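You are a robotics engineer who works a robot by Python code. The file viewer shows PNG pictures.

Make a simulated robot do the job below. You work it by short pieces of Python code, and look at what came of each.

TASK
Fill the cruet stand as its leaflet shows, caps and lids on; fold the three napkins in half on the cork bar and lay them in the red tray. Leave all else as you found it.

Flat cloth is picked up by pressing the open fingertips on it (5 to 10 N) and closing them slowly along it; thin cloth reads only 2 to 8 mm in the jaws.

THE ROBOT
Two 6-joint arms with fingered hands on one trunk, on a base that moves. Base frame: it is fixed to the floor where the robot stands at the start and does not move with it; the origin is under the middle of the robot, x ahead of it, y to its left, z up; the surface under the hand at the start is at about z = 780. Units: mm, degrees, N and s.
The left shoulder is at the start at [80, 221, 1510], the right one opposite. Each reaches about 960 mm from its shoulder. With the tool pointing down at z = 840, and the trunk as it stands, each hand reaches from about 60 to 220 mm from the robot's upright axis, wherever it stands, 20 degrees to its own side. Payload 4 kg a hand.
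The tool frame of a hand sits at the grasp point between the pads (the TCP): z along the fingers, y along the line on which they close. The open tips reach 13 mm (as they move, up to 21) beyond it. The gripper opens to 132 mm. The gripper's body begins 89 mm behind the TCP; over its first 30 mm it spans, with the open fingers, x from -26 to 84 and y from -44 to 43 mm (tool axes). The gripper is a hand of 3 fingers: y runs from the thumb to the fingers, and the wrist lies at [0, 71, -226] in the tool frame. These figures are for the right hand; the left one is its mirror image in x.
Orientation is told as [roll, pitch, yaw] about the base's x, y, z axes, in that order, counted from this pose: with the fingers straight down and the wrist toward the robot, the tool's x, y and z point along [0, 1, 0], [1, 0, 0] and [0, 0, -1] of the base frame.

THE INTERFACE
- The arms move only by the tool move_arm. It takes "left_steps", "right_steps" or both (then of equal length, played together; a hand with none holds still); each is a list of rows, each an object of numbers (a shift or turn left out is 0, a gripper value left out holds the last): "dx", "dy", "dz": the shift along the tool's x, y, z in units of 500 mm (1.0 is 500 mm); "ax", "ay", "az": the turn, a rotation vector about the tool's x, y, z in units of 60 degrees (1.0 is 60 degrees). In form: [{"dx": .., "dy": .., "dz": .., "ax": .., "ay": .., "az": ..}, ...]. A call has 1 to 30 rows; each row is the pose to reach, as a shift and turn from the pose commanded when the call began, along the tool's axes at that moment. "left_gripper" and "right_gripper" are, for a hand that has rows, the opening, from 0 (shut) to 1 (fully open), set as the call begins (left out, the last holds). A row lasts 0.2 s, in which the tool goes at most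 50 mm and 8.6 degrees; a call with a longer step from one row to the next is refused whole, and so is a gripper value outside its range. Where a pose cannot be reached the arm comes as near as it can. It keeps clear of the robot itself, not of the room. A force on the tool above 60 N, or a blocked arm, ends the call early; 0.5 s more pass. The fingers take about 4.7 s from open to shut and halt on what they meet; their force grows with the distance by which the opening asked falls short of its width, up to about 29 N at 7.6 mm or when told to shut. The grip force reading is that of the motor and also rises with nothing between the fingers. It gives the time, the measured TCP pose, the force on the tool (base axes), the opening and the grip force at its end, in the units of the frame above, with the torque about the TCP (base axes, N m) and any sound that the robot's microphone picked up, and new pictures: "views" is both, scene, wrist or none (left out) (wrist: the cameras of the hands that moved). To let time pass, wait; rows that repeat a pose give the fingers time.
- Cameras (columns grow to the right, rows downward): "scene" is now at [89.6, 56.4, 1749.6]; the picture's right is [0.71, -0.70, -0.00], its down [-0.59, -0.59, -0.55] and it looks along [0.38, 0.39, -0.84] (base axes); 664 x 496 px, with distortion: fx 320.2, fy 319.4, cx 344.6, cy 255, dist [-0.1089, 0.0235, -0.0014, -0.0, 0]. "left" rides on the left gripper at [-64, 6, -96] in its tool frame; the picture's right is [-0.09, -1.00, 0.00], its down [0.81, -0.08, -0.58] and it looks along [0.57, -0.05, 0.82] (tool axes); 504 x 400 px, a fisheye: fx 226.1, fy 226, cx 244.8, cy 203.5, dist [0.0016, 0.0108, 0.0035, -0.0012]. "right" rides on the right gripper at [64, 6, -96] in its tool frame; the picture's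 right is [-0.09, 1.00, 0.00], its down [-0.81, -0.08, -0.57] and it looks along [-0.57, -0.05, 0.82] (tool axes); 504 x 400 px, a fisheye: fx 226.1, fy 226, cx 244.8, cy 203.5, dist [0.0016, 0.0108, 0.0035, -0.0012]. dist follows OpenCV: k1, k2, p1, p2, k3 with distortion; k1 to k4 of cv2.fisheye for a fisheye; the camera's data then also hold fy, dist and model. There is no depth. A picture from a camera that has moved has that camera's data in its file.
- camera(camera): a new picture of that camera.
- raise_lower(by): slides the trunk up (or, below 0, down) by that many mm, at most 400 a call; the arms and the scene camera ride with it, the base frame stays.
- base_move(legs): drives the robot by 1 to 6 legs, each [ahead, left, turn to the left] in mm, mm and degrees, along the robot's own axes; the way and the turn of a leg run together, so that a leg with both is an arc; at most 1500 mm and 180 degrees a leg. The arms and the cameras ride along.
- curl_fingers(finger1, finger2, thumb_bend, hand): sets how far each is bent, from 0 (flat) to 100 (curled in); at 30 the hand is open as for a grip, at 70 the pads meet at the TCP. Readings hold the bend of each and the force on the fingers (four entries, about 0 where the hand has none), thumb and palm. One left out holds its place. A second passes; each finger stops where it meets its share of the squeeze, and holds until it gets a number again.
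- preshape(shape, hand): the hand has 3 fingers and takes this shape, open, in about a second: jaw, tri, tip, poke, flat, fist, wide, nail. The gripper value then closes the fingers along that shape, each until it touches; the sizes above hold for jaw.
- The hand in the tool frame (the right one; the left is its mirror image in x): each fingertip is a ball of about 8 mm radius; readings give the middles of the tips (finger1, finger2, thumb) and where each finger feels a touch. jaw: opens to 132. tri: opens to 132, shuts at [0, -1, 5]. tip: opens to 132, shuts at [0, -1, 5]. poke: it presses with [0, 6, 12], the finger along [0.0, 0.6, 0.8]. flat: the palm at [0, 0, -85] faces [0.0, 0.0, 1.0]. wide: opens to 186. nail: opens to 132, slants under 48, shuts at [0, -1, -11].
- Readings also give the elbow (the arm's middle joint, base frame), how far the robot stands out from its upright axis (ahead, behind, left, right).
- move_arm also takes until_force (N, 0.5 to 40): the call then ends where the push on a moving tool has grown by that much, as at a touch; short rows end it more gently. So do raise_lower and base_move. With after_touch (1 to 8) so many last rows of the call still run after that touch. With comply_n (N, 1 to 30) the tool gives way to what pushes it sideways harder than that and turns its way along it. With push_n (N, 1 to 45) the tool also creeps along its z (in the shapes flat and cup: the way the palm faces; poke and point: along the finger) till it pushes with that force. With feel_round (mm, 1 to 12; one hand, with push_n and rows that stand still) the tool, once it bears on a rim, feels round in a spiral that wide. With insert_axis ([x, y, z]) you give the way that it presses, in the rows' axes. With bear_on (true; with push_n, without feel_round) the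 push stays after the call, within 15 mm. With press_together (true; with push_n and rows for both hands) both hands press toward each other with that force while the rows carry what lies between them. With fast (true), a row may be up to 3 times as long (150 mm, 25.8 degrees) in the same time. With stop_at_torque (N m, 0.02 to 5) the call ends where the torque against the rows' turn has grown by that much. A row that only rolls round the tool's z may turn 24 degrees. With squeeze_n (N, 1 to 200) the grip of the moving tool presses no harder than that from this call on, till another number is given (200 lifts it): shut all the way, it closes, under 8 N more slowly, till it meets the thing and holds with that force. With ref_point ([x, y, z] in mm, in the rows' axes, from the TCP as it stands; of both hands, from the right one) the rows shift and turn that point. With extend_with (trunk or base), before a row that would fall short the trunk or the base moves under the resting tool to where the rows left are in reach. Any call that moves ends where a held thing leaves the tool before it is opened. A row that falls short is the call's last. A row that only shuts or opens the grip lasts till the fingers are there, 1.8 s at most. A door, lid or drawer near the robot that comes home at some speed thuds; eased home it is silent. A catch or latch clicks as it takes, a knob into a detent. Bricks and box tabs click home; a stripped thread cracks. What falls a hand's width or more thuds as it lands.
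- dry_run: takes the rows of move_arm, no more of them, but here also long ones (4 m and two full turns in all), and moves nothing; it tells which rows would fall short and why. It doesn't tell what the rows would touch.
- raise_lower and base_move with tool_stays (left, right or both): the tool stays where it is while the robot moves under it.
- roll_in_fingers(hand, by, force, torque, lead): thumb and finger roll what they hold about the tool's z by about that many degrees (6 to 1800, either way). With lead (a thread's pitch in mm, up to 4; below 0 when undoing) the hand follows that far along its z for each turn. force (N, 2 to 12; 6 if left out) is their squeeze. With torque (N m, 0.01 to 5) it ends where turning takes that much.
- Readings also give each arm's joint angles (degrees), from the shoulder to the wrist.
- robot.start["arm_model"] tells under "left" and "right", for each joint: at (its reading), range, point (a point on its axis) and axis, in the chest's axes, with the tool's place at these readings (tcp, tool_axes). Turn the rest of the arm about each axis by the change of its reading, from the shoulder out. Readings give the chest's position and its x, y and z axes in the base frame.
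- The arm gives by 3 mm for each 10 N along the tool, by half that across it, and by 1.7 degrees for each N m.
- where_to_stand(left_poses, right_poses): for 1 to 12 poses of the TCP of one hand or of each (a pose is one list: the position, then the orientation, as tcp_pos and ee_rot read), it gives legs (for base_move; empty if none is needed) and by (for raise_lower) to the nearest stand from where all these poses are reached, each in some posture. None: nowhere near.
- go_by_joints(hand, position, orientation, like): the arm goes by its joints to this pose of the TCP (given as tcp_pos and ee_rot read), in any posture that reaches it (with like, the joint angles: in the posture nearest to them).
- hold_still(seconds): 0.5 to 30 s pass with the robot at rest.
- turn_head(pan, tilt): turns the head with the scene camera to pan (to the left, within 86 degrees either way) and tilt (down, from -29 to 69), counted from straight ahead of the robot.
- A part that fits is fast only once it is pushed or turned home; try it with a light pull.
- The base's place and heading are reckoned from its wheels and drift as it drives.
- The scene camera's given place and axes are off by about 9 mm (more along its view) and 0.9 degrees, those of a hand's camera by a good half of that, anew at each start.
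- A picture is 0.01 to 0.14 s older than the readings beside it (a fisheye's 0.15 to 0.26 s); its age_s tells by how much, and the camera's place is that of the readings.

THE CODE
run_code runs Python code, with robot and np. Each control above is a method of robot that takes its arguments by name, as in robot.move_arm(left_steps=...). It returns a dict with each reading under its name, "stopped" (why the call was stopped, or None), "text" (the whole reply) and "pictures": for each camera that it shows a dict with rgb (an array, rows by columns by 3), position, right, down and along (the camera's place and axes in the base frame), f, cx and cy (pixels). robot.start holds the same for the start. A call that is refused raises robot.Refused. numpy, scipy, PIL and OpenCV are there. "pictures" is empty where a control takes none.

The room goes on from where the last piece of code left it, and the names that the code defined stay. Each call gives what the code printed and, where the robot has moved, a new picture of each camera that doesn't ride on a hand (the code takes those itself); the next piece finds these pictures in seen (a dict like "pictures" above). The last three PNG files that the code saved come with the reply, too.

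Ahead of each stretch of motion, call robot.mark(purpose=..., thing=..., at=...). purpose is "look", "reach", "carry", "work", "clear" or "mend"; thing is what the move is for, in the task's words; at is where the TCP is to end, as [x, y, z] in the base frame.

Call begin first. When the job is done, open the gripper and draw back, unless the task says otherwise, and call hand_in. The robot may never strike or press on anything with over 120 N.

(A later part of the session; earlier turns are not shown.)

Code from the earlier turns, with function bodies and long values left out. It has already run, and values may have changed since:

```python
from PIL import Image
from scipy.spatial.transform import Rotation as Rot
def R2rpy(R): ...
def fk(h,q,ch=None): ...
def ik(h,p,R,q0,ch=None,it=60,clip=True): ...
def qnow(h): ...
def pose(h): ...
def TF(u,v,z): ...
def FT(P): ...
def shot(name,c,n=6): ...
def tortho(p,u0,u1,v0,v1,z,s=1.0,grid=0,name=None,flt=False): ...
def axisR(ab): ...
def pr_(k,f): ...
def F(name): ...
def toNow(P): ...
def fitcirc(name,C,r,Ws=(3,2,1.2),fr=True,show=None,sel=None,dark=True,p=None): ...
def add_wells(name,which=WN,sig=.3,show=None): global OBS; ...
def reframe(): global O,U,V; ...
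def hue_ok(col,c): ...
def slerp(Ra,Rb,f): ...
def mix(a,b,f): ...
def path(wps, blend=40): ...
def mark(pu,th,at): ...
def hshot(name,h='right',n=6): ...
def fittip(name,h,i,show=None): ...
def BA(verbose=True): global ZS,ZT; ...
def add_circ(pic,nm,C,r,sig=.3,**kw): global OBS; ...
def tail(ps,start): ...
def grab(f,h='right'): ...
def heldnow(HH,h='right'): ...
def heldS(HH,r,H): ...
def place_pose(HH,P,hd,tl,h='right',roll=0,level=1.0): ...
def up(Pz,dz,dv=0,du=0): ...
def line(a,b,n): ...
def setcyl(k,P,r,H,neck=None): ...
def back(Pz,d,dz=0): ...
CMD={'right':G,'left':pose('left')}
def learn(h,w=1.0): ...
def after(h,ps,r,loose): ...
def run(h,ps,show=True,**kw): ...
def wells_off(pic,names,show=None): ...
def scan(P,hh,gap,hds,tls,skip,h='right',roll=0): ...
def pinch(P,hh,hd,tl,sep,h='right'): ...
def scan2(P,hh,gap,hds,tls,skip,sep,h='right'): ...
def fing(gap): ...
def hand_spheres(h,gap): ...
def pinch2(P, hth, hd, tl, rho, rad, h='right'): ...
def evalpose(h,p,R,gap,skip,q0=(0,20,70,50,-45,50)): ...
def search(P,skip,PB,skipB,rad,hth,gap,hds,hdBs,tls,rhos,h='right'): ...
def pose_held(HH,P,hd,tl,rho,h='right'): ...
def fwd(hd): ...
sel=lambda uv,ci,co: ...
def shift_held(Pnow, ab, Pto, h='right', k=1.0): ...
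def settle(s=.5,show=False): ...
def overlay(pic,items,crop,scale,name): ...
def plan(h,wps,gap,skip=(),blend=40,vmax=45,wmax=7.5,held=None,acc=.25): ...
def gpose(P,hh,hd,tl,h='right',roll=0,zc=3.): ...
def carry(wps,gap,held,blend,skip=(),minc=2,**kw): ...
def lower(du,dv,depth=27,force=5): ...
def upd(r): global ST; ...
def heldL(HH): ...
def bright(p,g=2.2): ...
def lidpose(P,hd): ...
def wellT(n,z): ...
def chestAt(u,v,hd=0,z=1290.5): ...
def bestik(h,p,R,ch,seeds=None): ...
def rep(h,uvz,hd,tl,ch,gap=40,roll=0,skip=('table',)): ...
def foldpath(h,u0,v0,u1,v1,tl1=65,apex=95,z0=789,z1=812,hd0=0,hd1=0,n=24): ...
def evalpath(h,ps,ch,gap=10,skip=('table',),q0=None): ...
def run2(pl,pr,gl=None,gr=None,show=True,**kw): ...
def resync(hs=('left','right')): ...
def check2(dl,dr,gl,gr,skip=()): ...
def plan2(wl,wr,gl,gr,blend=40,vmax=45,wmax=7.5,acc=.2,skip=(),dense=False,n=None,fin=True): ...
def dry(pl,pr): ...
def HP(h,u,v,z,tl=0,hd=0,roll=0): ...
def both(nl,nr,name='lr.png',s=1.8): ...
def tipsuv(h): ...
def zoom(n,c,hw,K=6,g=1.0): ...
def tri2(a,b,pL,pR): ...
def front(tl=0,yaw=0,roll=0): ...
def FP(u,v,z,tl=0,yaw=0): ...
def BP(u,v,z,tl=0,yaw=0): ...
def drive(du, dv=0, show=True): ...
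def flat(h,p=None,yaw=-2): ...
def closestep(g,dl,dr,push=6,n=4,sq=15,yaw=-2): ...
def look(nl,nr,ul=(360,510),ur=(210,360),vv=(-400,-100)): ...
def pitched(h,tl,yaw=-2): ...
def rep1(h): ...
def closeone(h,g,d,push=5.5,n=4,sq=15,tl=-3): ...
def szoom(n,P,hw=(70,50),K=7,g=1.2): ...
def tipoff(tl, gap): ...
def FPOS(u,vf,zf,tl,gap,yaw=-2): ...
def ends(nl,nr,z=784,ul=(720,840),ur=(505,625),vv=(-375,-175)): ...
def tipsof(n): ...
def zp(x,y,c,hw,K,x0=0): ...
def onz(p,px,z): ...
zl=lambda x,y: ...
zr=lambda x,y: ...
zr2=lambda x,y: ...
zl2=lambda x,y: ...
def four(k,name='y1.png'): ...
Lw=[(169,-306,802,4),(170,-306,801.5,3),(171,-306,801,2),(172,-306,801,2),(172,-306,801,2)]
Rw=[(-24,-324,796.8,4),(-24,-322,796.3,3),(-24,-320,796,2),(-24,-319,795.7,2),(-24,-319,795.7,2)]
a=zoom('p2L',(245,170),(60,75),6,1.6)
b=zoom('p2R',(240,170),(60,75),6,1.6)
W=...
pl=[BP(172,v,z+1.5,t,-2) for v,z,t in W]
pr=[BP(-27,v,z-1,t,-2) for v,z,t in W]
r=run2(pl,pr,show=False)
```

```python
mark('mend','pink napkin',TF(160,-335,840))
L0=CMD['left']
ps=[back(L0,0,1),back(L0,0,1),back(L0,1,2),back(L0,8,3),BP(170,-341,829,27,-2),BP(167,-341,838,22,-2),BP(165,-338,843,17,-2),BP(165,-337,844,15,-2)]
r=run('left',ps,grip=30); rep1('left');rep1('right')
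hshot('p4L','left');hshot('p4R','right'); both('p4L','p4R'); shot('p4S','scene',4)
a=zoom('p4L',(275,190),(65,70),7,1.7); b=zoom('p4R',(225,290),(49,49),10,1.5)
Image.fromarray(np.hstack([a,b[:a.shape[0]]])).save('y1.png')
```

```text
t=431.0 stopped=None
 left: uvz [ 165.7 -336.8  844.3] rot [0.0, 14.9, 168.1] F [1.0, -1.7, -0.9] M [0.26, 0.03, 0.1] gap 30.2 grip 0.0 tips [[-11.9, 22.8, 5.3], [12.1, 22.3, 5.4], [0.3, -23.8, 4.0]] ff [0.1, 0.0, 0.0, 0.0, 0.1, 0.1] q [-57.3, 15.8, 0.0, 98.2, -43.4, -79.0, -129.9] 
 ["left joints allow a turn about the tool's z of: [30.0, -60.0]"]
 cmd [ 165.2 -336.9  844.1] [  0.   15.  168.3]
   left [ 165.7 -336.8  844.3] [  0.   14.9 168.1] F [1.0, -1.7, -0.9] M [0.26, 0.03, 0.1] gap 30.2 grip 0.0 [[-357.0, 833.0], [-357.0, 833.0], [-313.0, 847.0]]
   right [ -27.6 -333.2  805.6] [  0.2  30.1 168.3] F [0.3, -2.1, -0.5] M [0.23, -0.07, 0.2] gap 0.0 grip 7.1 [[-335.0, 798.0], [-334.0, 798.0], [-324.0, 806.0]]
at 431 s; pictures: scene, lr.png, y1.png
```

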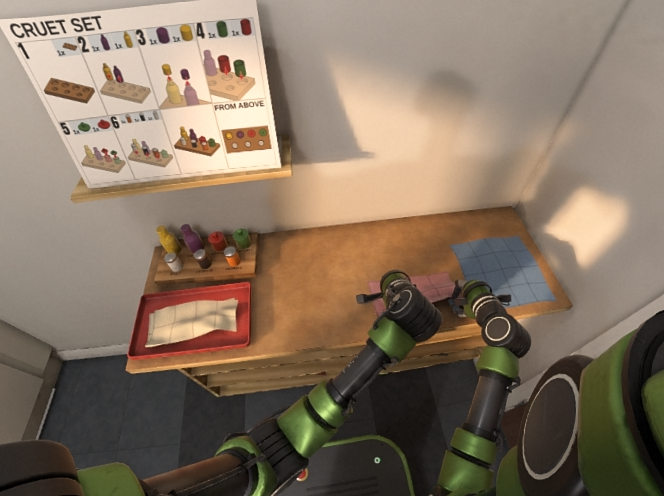

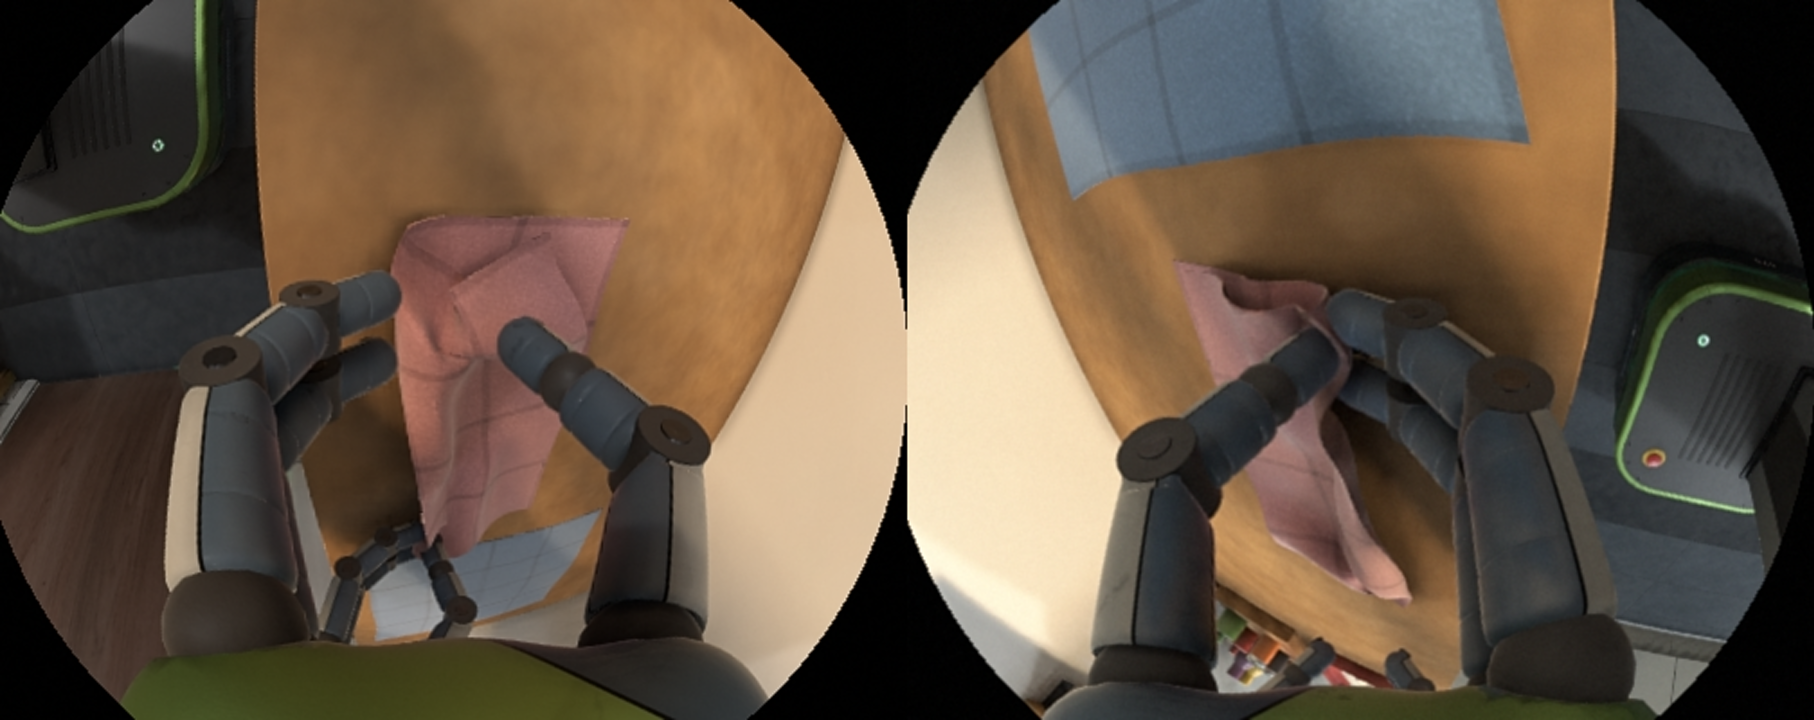

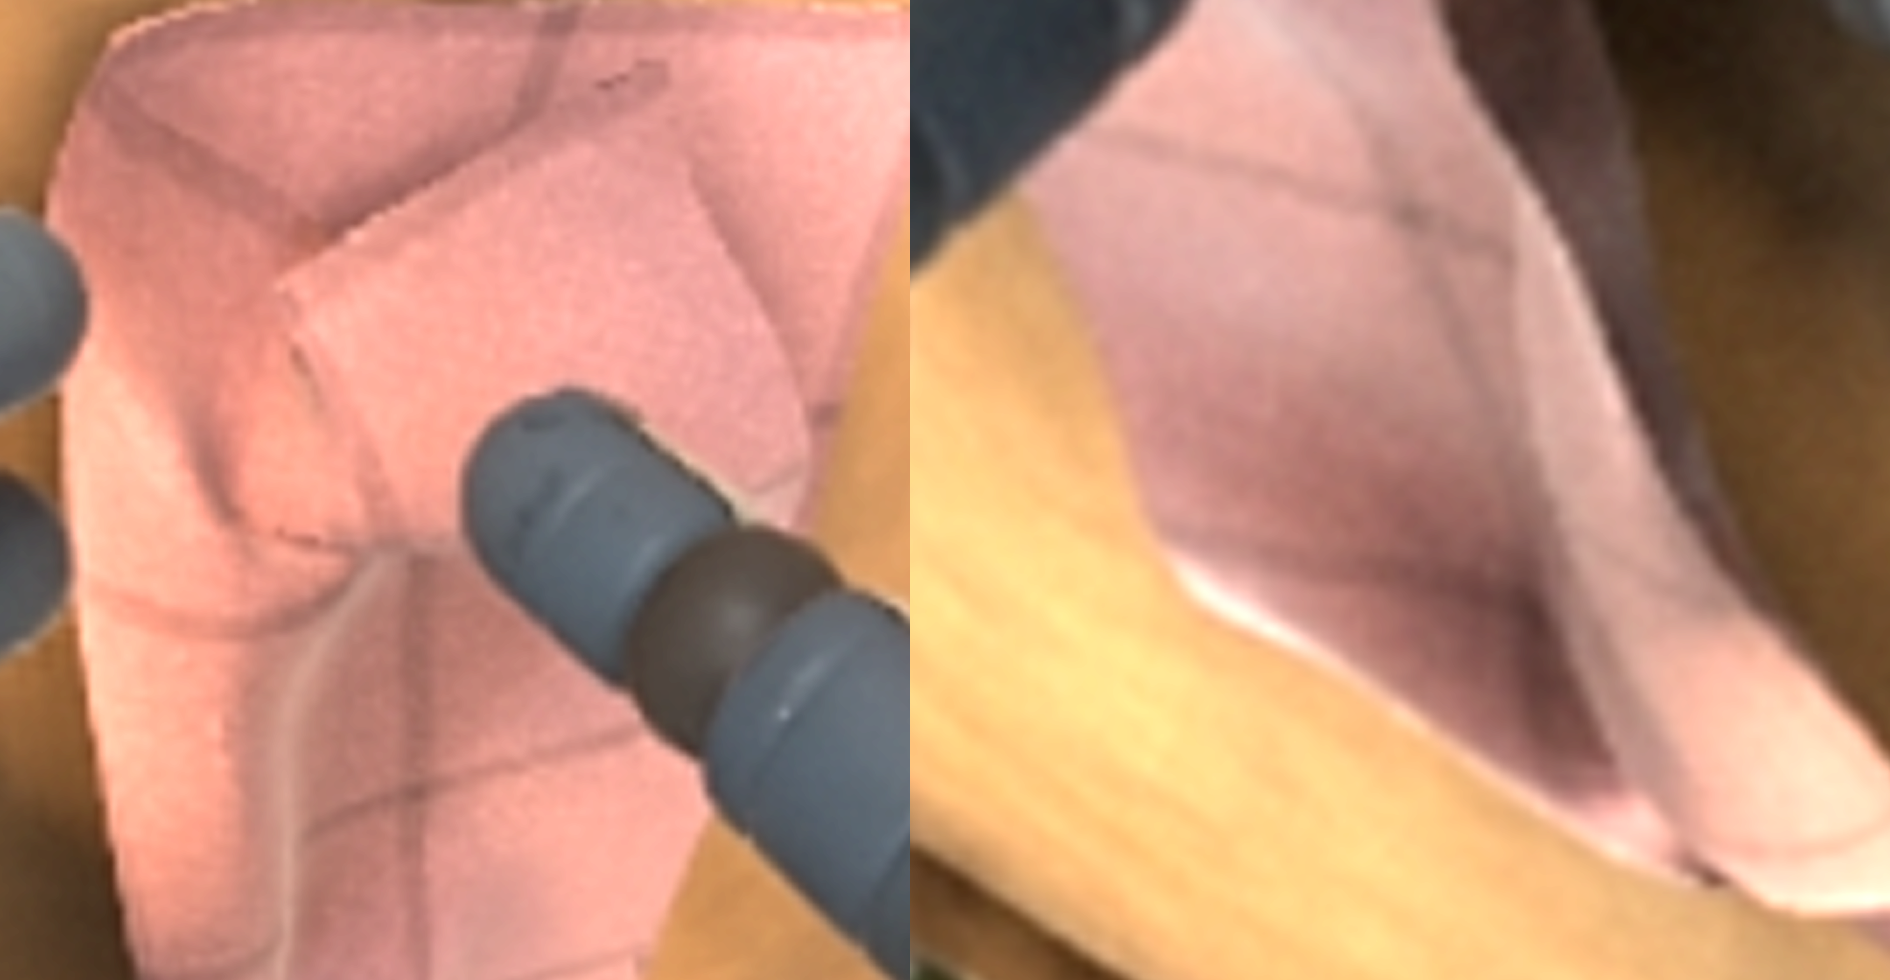

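```python
FL,FR,FS=F('p4L'),F('p4R'),F('p4S')
zl=lambda x,y: zp(x,y,(275,190),(65,70),7); zr=lambda x,y: zp(x,y,(225,290),(49,49),10,910)
for nm,a,b in(('apex',(405,560),(1545,600)),('c60 edge',(800,470),(1160,540)),('c120 r60',(415,795),(1410,215)),('r60 edge?',(280,290),(1640,790)),('r60 edge??',(280,290),(1700,870)),('crest end',(790,400),(1190,590)),('c60 fold',(80,595),(1750,620))):
    print(nm,tri2(zl(*a),zr(*b),FL,FR))
for nm,a in(('flap corner',(670,70)),('r60 edge',(280,290)),('r100 edge',(330,230)),('fold end',(100,80)),('speck1',(295,355)),('speck2',(285,535))):
    print(nm,[onz(FL,zl(*a),z).round().tolist() for z in(783,790,800)])
Image.fromarray(np.clip(tortho(FL,60,210,-350,-200,786,7,25)*1.6,0,255).astype(np.uint8)).save('y1.png')
Image.fromarray(zoom('p4L',(262,180),(35,35),15,1.7)).save('y2.png')
rep1('left')
```

```text
apex (array([ 119.7, -299.4,  789.6]), 1.3)
c60 edge (array([ 133.5, -247.9,  797.4]), 1.1)
c120 r60 (array([  69.1, -287.9,  781.4]), 1.2)
r60 edge? (array([ 156.2, -313.1,  789.6]), 4.4)
r60 edge?? (array([ 160.6, -319.3,  795.7]), 0.4)
crest end (array([ 143.2, -250.7,  797. ]), 0.2)
c60 fold (array([ 112. , -331.4,  784.2]), 7.3)
flap corner [[182.0, -270.0, 783.0], [184.0, -274.0, 790.0], [187.0, -280.0, 800.0]]
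r60 edge [[154.0, -316.0, 783.0], [158.0, -318.0, 790.0], [163.0, -321.0, 800.0]]
r100 edge [[162.0, -310.0, 783.0], [165.0, -313.0, 790.0], [169.0, -316.0, 800.0]]
fold end [[181.0, -337.0, 783.0], [183.0, -338.0, 790.0], [186.0, -340.0, 800.0]]
speck1 [[146.0, -313.0, 783.0], [150.0, -315.0, 790.0], [155.0, -319.0, 800.0]]
speck2 [[120.0, -312.0, 783.0], [125.0, -314.0, 790.0], [132.0, -318.0, 800.0]]
   left [ 165.7 -336.8  844.3] [  0.   14.9 168.1] F [1.0, -1.7, -0.9] M [0.26, 0.03, 0.1] gap 30.2 grip 0.0 [[-357.0, 833.0], [-357.0, 833.0], [-313.0, 847.0]]
at 431 s; pictures: y1.png, y2.png
```

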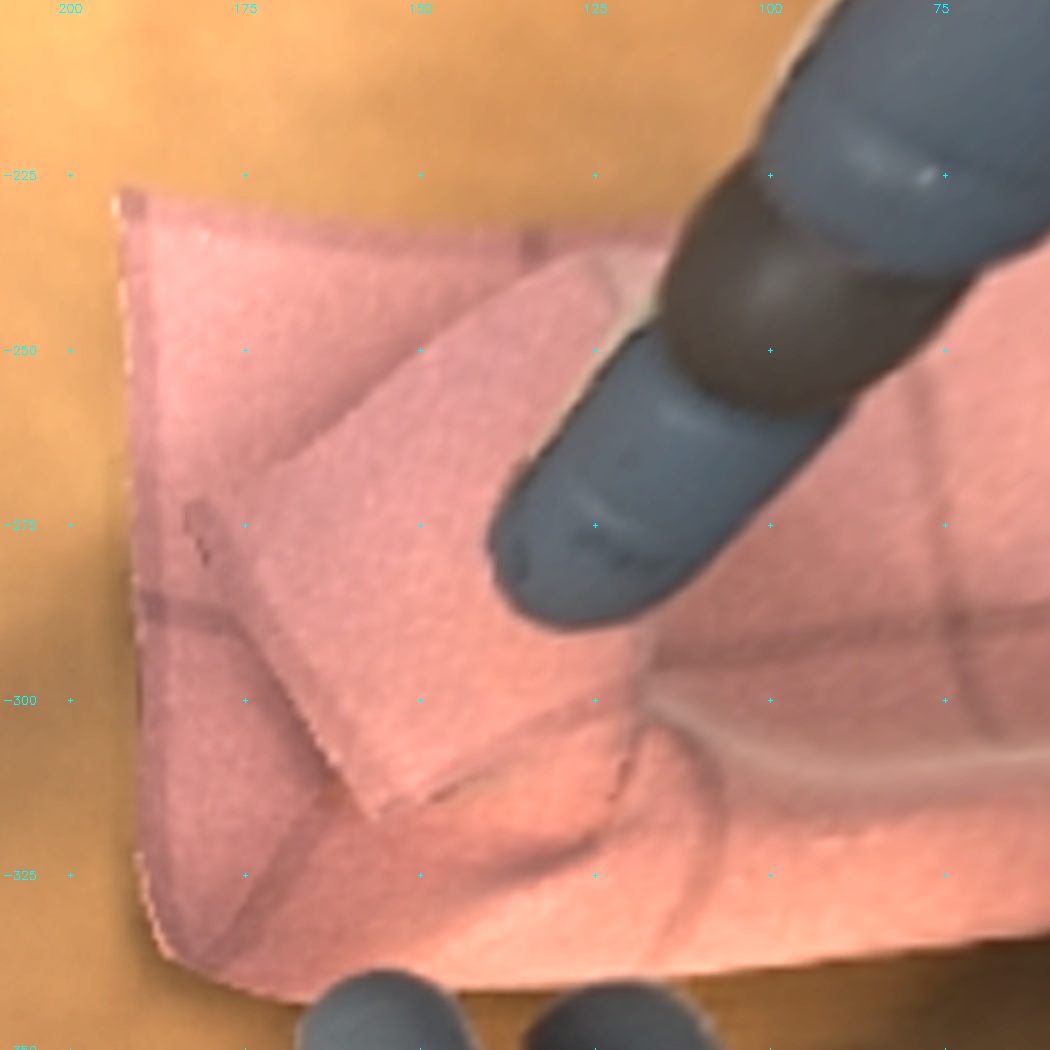

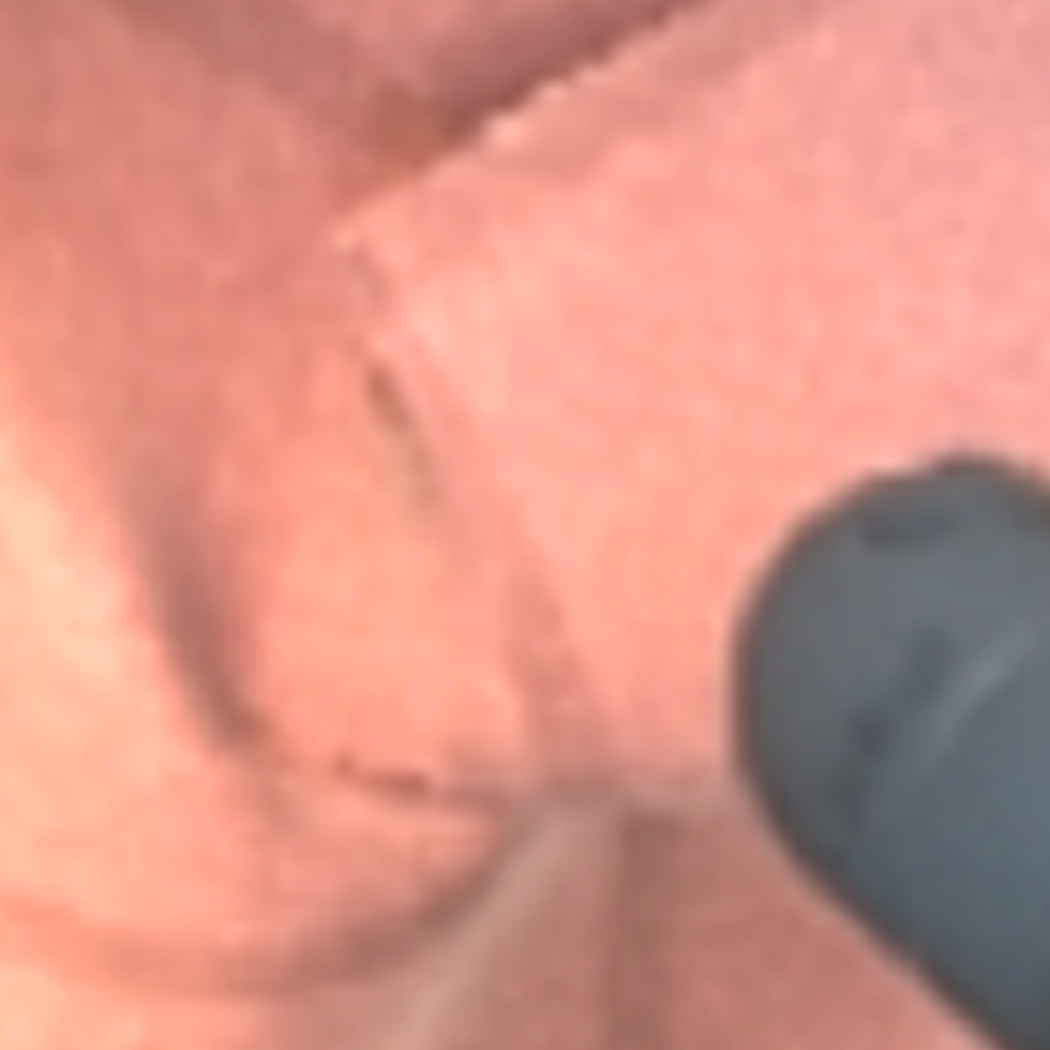

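View /workdir/runs/start0/y1.png

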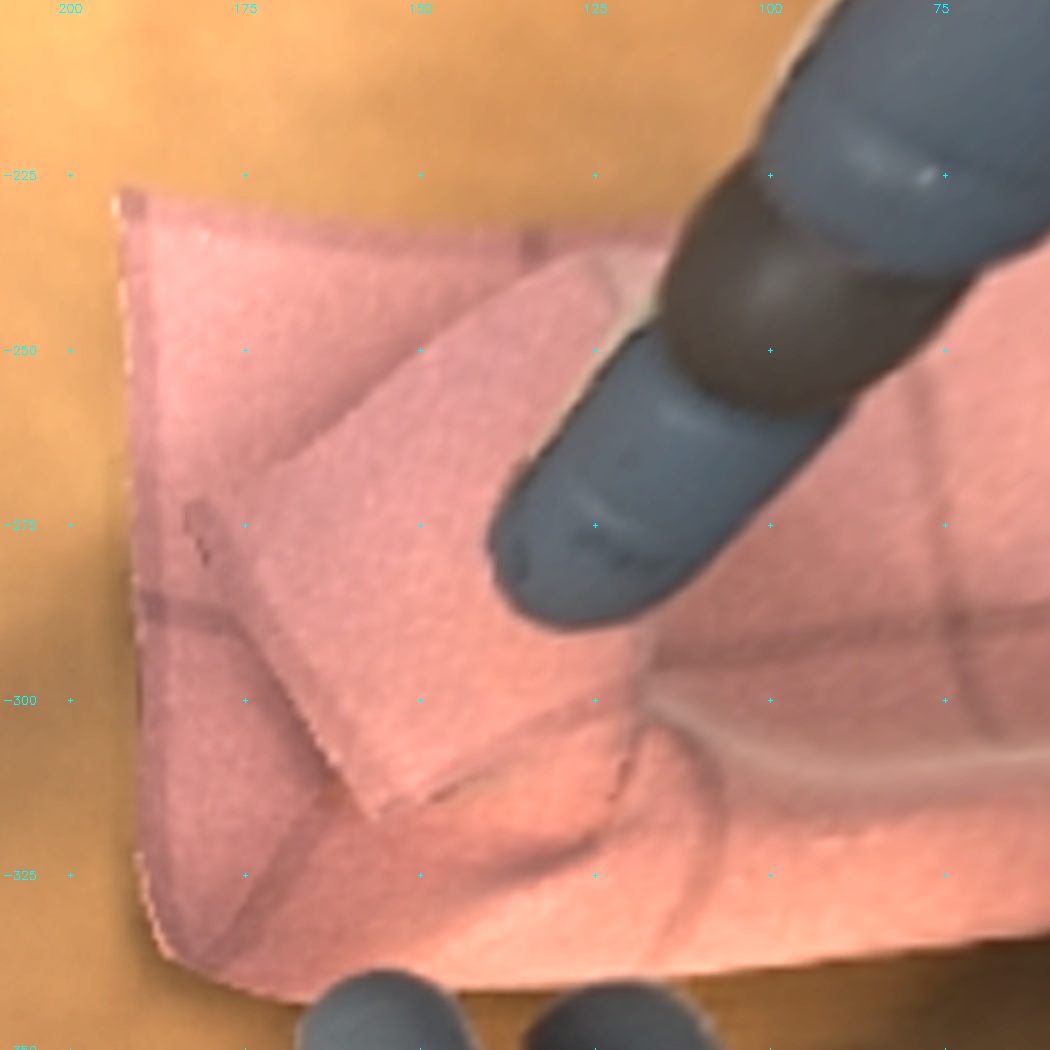

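View /workdir/runs/start0/y2.png

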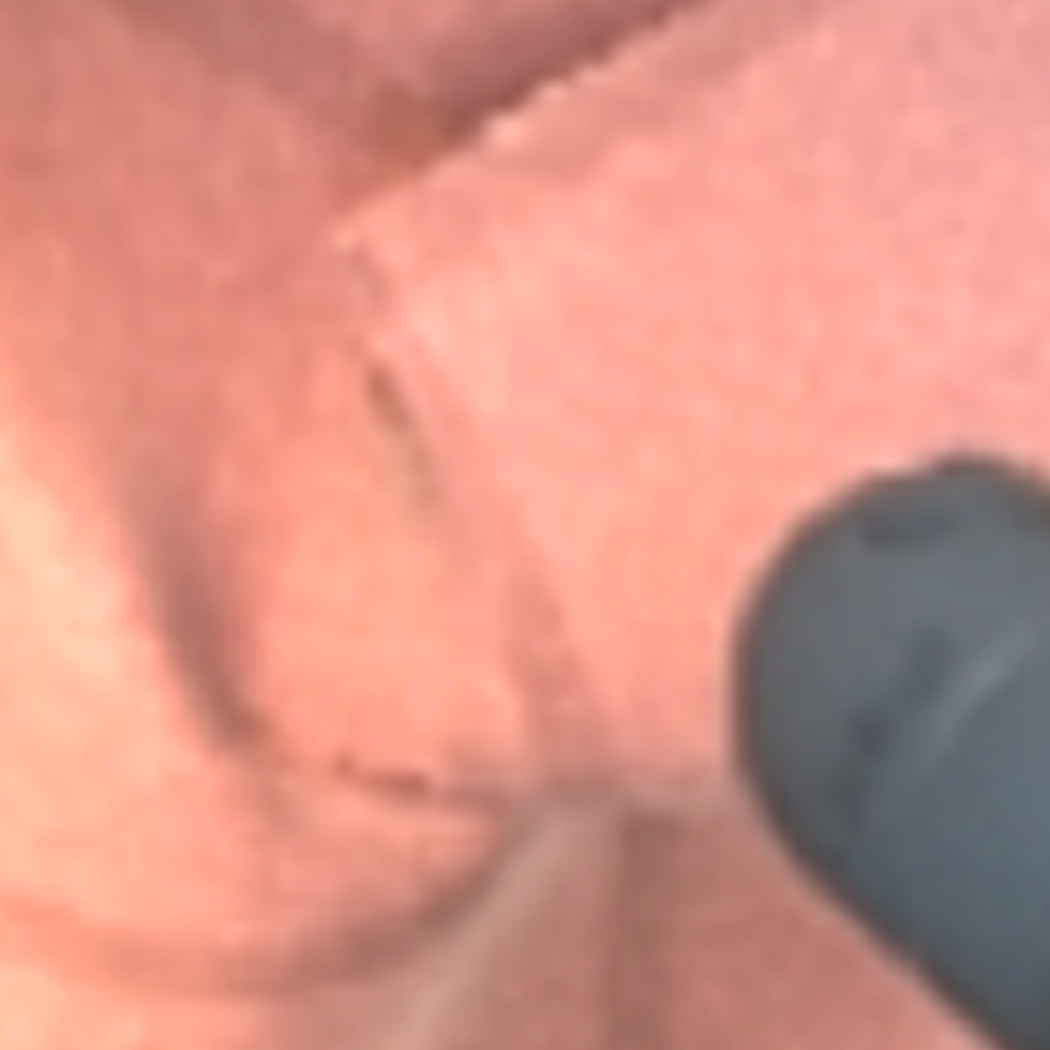

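```python
def NP(u,v,z,tl=0,yaw=0): return (TF(u,v,z),front(tl,yaw))
def rollpath(sgn,n=14):
    ps=[]
    for k in range(1,n+1):
        s=k/n; e=s*s*(3-2*s); e=.5*e+.5*s
        R=front(15*(1-min(1,s*2.5)),0)@Rot.from_euler('z',0).as_matrix()
        yaw=(178 if sgn<0 else -182)*(1-e)
        R=front(15*(1-min(1,s*2.5)),0)@Rot.from_euler('z',-yaw,degrees=True).as_matrix()
        ps.append((TF(165-5*s+25*np.sin(np.pi*s),-337+29*s,844+8*np.sin(np.pi*s)-14*s*s),R))
    return ps
for sgn in(-1,1):
    ps=rollpath(sgn); print(sgn,R2rpy(ps[0][1]).round(),R2rpy(ps[6][1]).round(),R2rpy(ps[-1][1]).round())
    check2([CMD['left']]+ps,[CMD['right']]*(len(ps)+1),32,0,())
```

```text
-1 [ -2.  12. 160.] [ 0.  0. 79.] [  0.   0. -10.]
left 73 rows; ik err 638.7 clear [('table', 46), ('shelf', 137), ('wall', 155), ('leaf', 164)] q end [-50.0, 63.0, 25.0, 35.0, -108.0, -172.0] min|j6| 74.0 margin 0 max dq 19.6
right 73 rows; ik err 0.0 clear [('table', 11), ('side', 260), ('wall', 306), ('shelf', 455)] q end [34.0, -19.0, 123.0, 44.0, -46.0, 134.0] min|j6| 46.0 margin 24 max dq 0.0
 arm gap 6.0
1 [  1.  12. 176.] [   0.    0. -101.] [  0.   0. -10.]
left 75 rows; ik err 195.2 clear [('table', 35), ('shelf', 164), ('wall', 185), ('leaf', 193)] q end [-40.0, 43.0, 57.0, 32.0, -115.0, 54.0] min|j6| 79.0 margin 0 max dq 3.7
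right 75 rows; ik err 0.0 clear [('table', 11), ('side', 260), ('wall', 306), ('shelf', 455)] q end [34.0, -19.0, 123.0, 44.0, -46.0, 134.0] min|j6| 46.0 margin 24 max dq 0.0
 arm gap 82.0
at 431 s; pictures: none, as the robot has not moved
```

```python
off=pose('left')[0]-fk('left',qnow('left'))[0]
for yaw in(-40,-20,0,10,25):
    for z,tl in((795,0),(795,5),(820,0),(820,10)):
        p,R=NP(162,-300,z,tl,yaw); q,e=ik('left',p-off,R,np.array([-40,43,57,32,-105,54.+yaw]),None); print(yaw,z,tl,q.round().tolist(),round(e,1))
print([ (j['range']) for j in robot.start['arm_model']['left']['joints']] if 'joints' in robot.start['arm_model']['left'] else robot.start['arm_model']['left'])
```

```text
-40 795 0 [-43.0, 49.0, 40.0, 3.0, -115.0, 5.0] 83.0
-40 795 5 [-44.0, 43.0, 52.0, 3.0, -115.0, 5.0] 89.0
-40 820 0 [-43.0, 48.0, 47.0, 3.0, -115.0, 5.0] 119.1
-40 820 10 [-44.0, 39.0, 65.0, 3.0, -115.0, 5.0] 112.4
-20 795 0 [-41.0, 47.0, 43.0, 17.0, -115.0, 27.0] 70.1
-20 795 5 [-42.0, 42.0, 53.0, 16.0, -115.0, 28.0] 72.0
-20 820 0 [-41.0, 47.0, 49.0, 18.0, -115.0, 29.0] 100.8
-20 820 10 [-43.0, 38.0, 65.0, 15.0, -115.0, 30.0] 92.1
0 795 0 [-39.0, 44.0, 49.0, 29.0, -115.0, 49.0] 40.1
0 795 5 [-41.0, 40.0, 56.0, 26.0, -115.0, 50.0] 37.4
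0 820 0 [-39.0, 44.0, 53.0, 30.0, -115.0, 51.0] 63.9
0 820 10 [-42.0, 37.0, 66.0, 24.0, -115.0, 52.0] 53.5
10 795 0 [-39.0, 42.0, 52.0, 34.0, -115.0, 59.0] 19.7
10 795 5 [-40.0, 39.0, 58.0, 30.0, -115.0, 60.0] 15.9
10 820 0 [-39.0, 42.0, 57.0, 35.0, -115.0, 61.0] 40.7
10 820 10 [-41.0, 37.0, 67.0, 27.0, -115.0, 62.0] 30.8
25 795 0 [-38.0, 38.0, 58.0, 38.0, -112.0, 73.0] 0.0
25 795 5 [-39.0, 36.0, 62.0, 34.0, -112.0, 74.0] 0.0
25 820 0 [-38.0, 38.0, 62.0, 39.0, -115.0, 76.0] 2.1
25 820 10 [-41.0, 35.0, 69.0, 30.0, -114.0, 77.0] 0.0
{'at': [0.03, 14.83, 0.0, 82.81, 0.0, -108.84, 0.01], 'range': [[-107.0, 107.0], [-66.0, 124.0], [0.0, 0.0], [2.0, 147.0], [-164.0, 164.0], [-115.0, 115.0], [-172.0, 172.0]], 'point': [[75.3, 219.4, 104.2], [75.6, 219.5, 0.6], [104.7, 219.6, -108.1], [209.3, 219.9, -351.9], [322.9, 220.0, -374.6], [553.3, 220.0, -343.0], [539.9, 220.1, -411.7]], 'axis': [[-0.0029, -0.0009, 1.0], [0.0005, -1.0, -0.0009], [0.0, 0.0, 0.0], [0.0005, -1.0, -0.0009], [-0.9907, -0.0004, -0.1357], [0.0005, -1.0, -0.0008], [0.1915, -0.0007, 0.9815]], 'slides': [False, False, False, False, False, False, False], 'tcp': [600.7, 220.3, -574.7], 'tool_axes': [[-0.0006, 1.0, 0.0008], [0.875, 0.0001, 0.4842], [0.4842, 0.001, -0.875]]}
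at 431 s; pictures: none, as the robot has not moved
```

```python
def FP2(uf,vf,z,tl,gap,yaw):
    d=gap/2+8; a=np.radians(yaw); return BP(uf+d*np.sin(a),vf+d*np.cos(a),z,tl,yaw)
mark('mend','pink napkin',FP2(162,-331,798,-2,27,0)[0])
pl,_=plan2([FP2(163,-332,820,0,27,0),FP2(162,-331,800,-2,27,0)],[CMD['right']],27,0,blend=12,vmax=14,acc=.3)
r=run('left',pl,grip=27,show=False)
r=run('left',[CMD['left']]*3,push_n=9,squeeze_n=200,show=False); rep1('left'); print(tipsuv('left'))
hshot('p5L','left')
Image.fromarray(np.clip(tortho(F('p5L'),100,210,-350,-200,786,6,25)*1.6,0,255).astype(np.uint8)).save('y1.png')
```

```text
left 9 rows; ik err 0.0 clear [('table', 7), ('trN', 221), ('trR', 221), ('shelf', 250)] q end [-49.0, 24.0, 83.0, -28.0, -81.0, -132.0] min|j6| 79.0 margin 32 max dq 2.5
right 9 rows; ik err 0.0 clear [('table', 11), ('side', 260), ('wall', 306), ('shelf', 455)] q end [34.0, -19.0, 123.0, 44.0, -46.0, 134.0] min|j6| 46.0 margin 24 max dq 0.0
 arm gap 95.4
 rows 7
   left [ 162.1 -308.2  795.3] [ 1.000e-01 -1.300e+00  1.705e+02] F [1.3, 1.7, 12.8] M [0.04, -0.14, 0.07] gap 28.3 grip 0.1 [[-330.0, 791.0], [-330.0, 792.0], [-288.0, 792.0]]
[[ 173.1 -330.1  790.6]
 [ 149.8 -330.4  791.6]
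 [ 162.  -288.2  791.6]]
at 434 s; pictures: scene, y1.png
```

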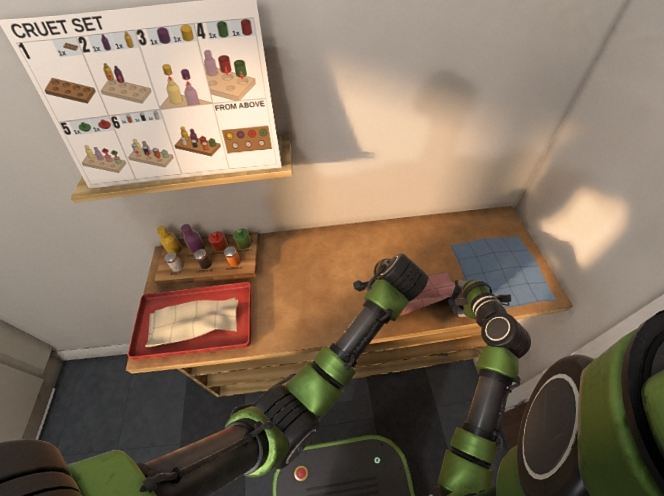

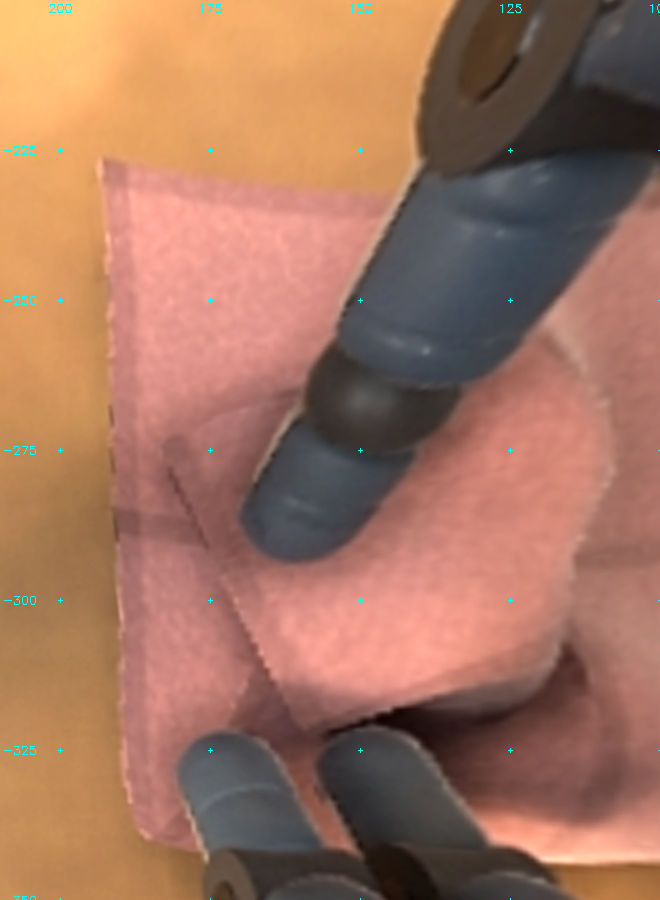

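```python
mark('mend','pink napkin',FP2(162,-331,795,-2,70,11)[0])
z0=FT(CMD['left'][0])[2]; print(z0)
n=8
ps=[FP2(162,-330.5,z0,-1.6,28+42*min(1,(k+1)/7),11*min(1,(k+1)/7)) for k in range(n)]
r=run('left',ps,grip=70,push_n=9,show=False); print(r['stopped']); rep1('left'); print(tipsuv('left'))
hshot('p6L','left');hshot('p6R','right'); both('p6L','p6R')
Image.fromarray(np.clip(tortho(F('p6L'),90,210,-360,-200,785,6,25)*1.6,0,255).astype(np.uint8)).save('y1.png')
```

```text
795.3
None
   left [ 169.9 -288.   793.7] [ 1.000e-01 -1.600e+00 -1.789e+02] F [2.3, -0.3, 7.3] M [0.07, -0.09, 0.04] gap 38.5 grip 5.1 [[-311.0, 790.0], [-308.0, 792.0], [-264.0, 792.0]]
[[ 177.3 -311.2  790.5]
 [ 154.  -307.8  791.8]
 [ 174.5 -263.6  791.9]]
at 436 s; pictures: scene, lr.png, y1.png
```

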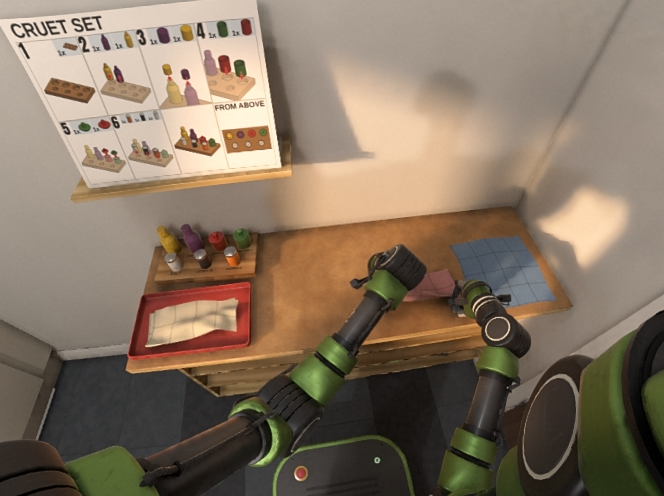

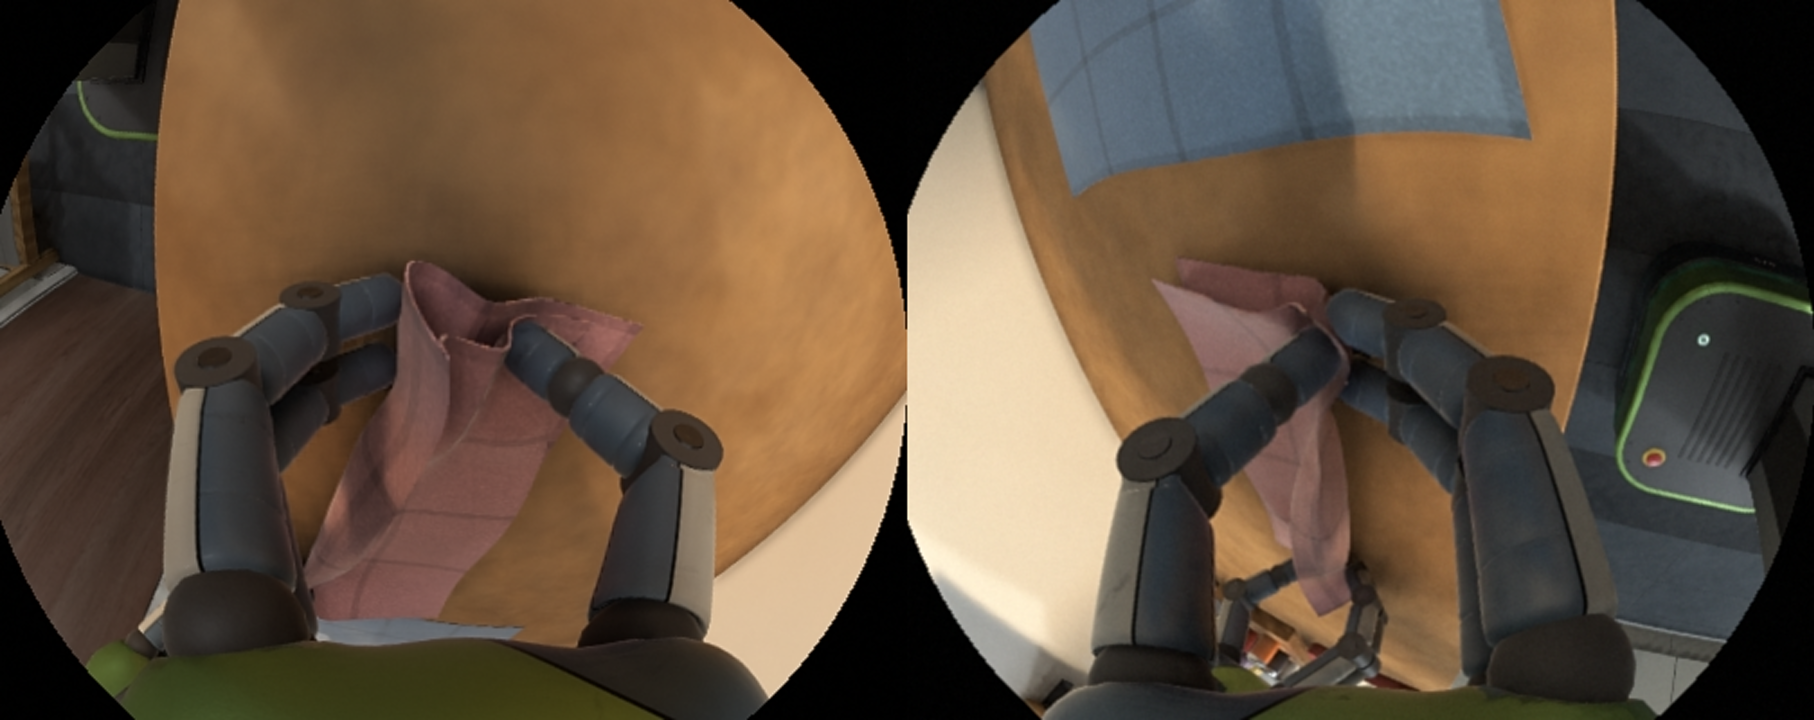

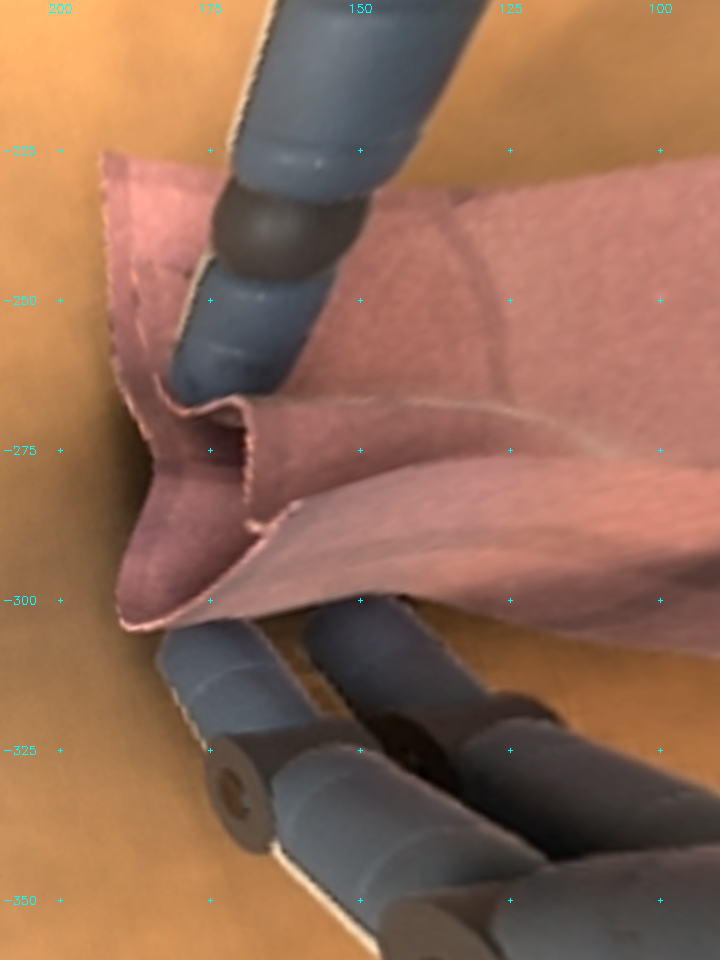

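```python
print(r['text'][:700])
a=zoom('p6L',(255,205),(65,70),7,1.8); b=zoom('p6R',(230,305),(40,40),12.25,1.6)
Image.fromarray(np.hstack([a,b[:a.shape[0]]])).save('y3.png'); shot('p6S','scene',4)
Image.fromarray(np.clip(tortho(F('p6R'),-70,60,-360,-200,783,5,25)*1.6,0,255).astype(np.uint8)).save('y4.png')
```

```text
clock: 436.2
left_tcp_pos: [437.0, 96.7, 793.7]
left_ee_rot: [0.1, -1.6, -178.9]
left_wrist_force: [2.3, -0.3, 7.3]
left_moment: [0.07, -0.09, 0.04]
left_finger_gap: 38.5
left_grasp_force: 5.1
left_shape: jaw
left_bend: [63.0, 62.0, 57.0]
left_finger forces: [0.1, 0.0, 0.0, 0.1, 0.0, 0.2]
left_fingertips: [[-11.7, 21.3, 3.8], [11.9, 22.4, 2.5], [0.2, -24.8, 1.1]]
left_joint angles: [-48.1, 27.0, 0.0, 77.5, -32.4, -83.4, -123.1]
left_elbow: [191.0, 386.0, 974.0]
right_tcp_pos: [359.2, -89.3, 806.2]
right_ee_rot: [0.2, 30.1, 168.3]
right_wrist_force: [0.8, 0.2, -0.5]
right_moment: [0.08, -0.03, 0.09]
right_finger_gap: 0.0
right_grasp_force: 7.0
right_shape: tip
right_bend: [71.0, 71.0, 70.0]
r
at 436 s; pictures: y3.png, y4.png
```

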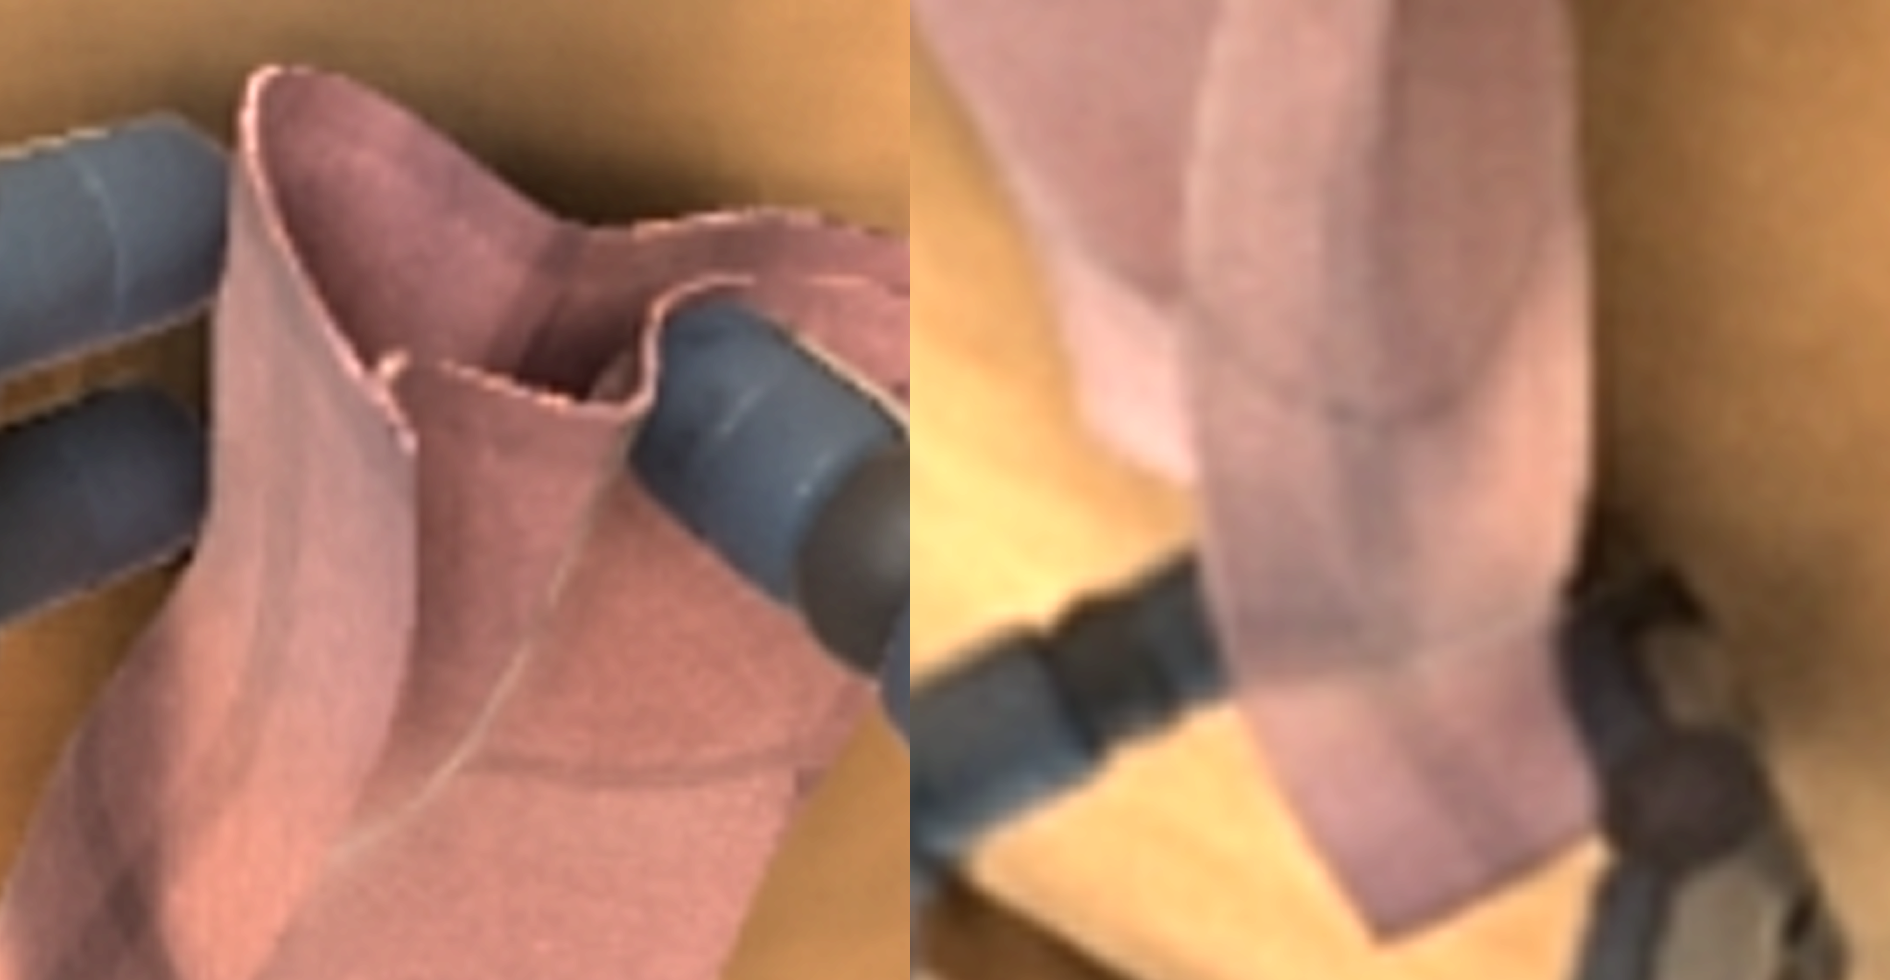

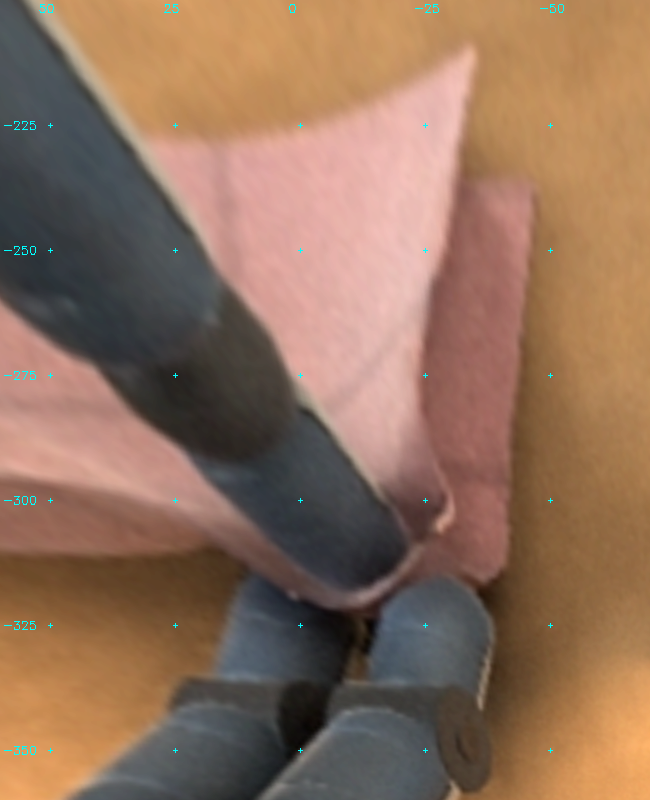

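```python
FL,FR=F('p6L'),F('p6R')
zl=lambda x,y: zp(x,y,(255,205),(65,70),7); zr=lambda x,y: zp(x,y,(230,305),(40,40),12.25,910)
for nm,a,b in(('apex',(410,440),(1380,940)),('r120',(310,270),(1490,890)),('r140',(250,130),(1600,840)),('c20 apex',(415,620),(1235,690)),('c20 r120',(275,560),(1400,660))):
    print(nm,tri2(zl(*a),zr(*b),FL,FR))
for nm,a in(('ridge',(640,410)),('valley',(420,360)),('r180',(550,230)),('r160',(380,100))):
    print(nm,[onz(FL,zl(*a),z).round().tolist() for z in(783,790,800,810)])
print(FT(FL['position']))
```

```text
apex (array([ 184.6, -291.5,  821.2]), 0.8)
r120 (array([ 187.3, -298.3,  810. ]), 0.1)
r140 (array([ 190.5, -304.4,  798.7]), 0.3)
c20 apex (array([ 158.9, -279.1,  809.3]), 4.7)
c20 r120 (array([ 155.9, -291.1,  800.7]), 2.6)
ridge [[169.0, -266.0, 783.0], [173.0, -268.0, 790.0], [178.0, -272.0, 800.0], [184.0, -275.0, 810.0]]
valley [[168.0, -285.0, 783.0], [172.0, -286.0, 790.0], [177.0, -288.0, 800.0], [183.0, -290.0, 810.0]]
r180 [[182.0, -279.0, 783.0], [186.0, -280.0, 790.0], [190.0, -283.0, 800.0], [194.0, -285.0, 810.0]]
r160 [[189.0, -295.0, 783.0], [192.0, -296.0, 790.0], [196.0, -296.0, 800.0], [199.0, -297.0, 810.0]]
[ 232.6 -304.8  896.5]
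at 436 s; pictures: none, as the robot has not moved
```

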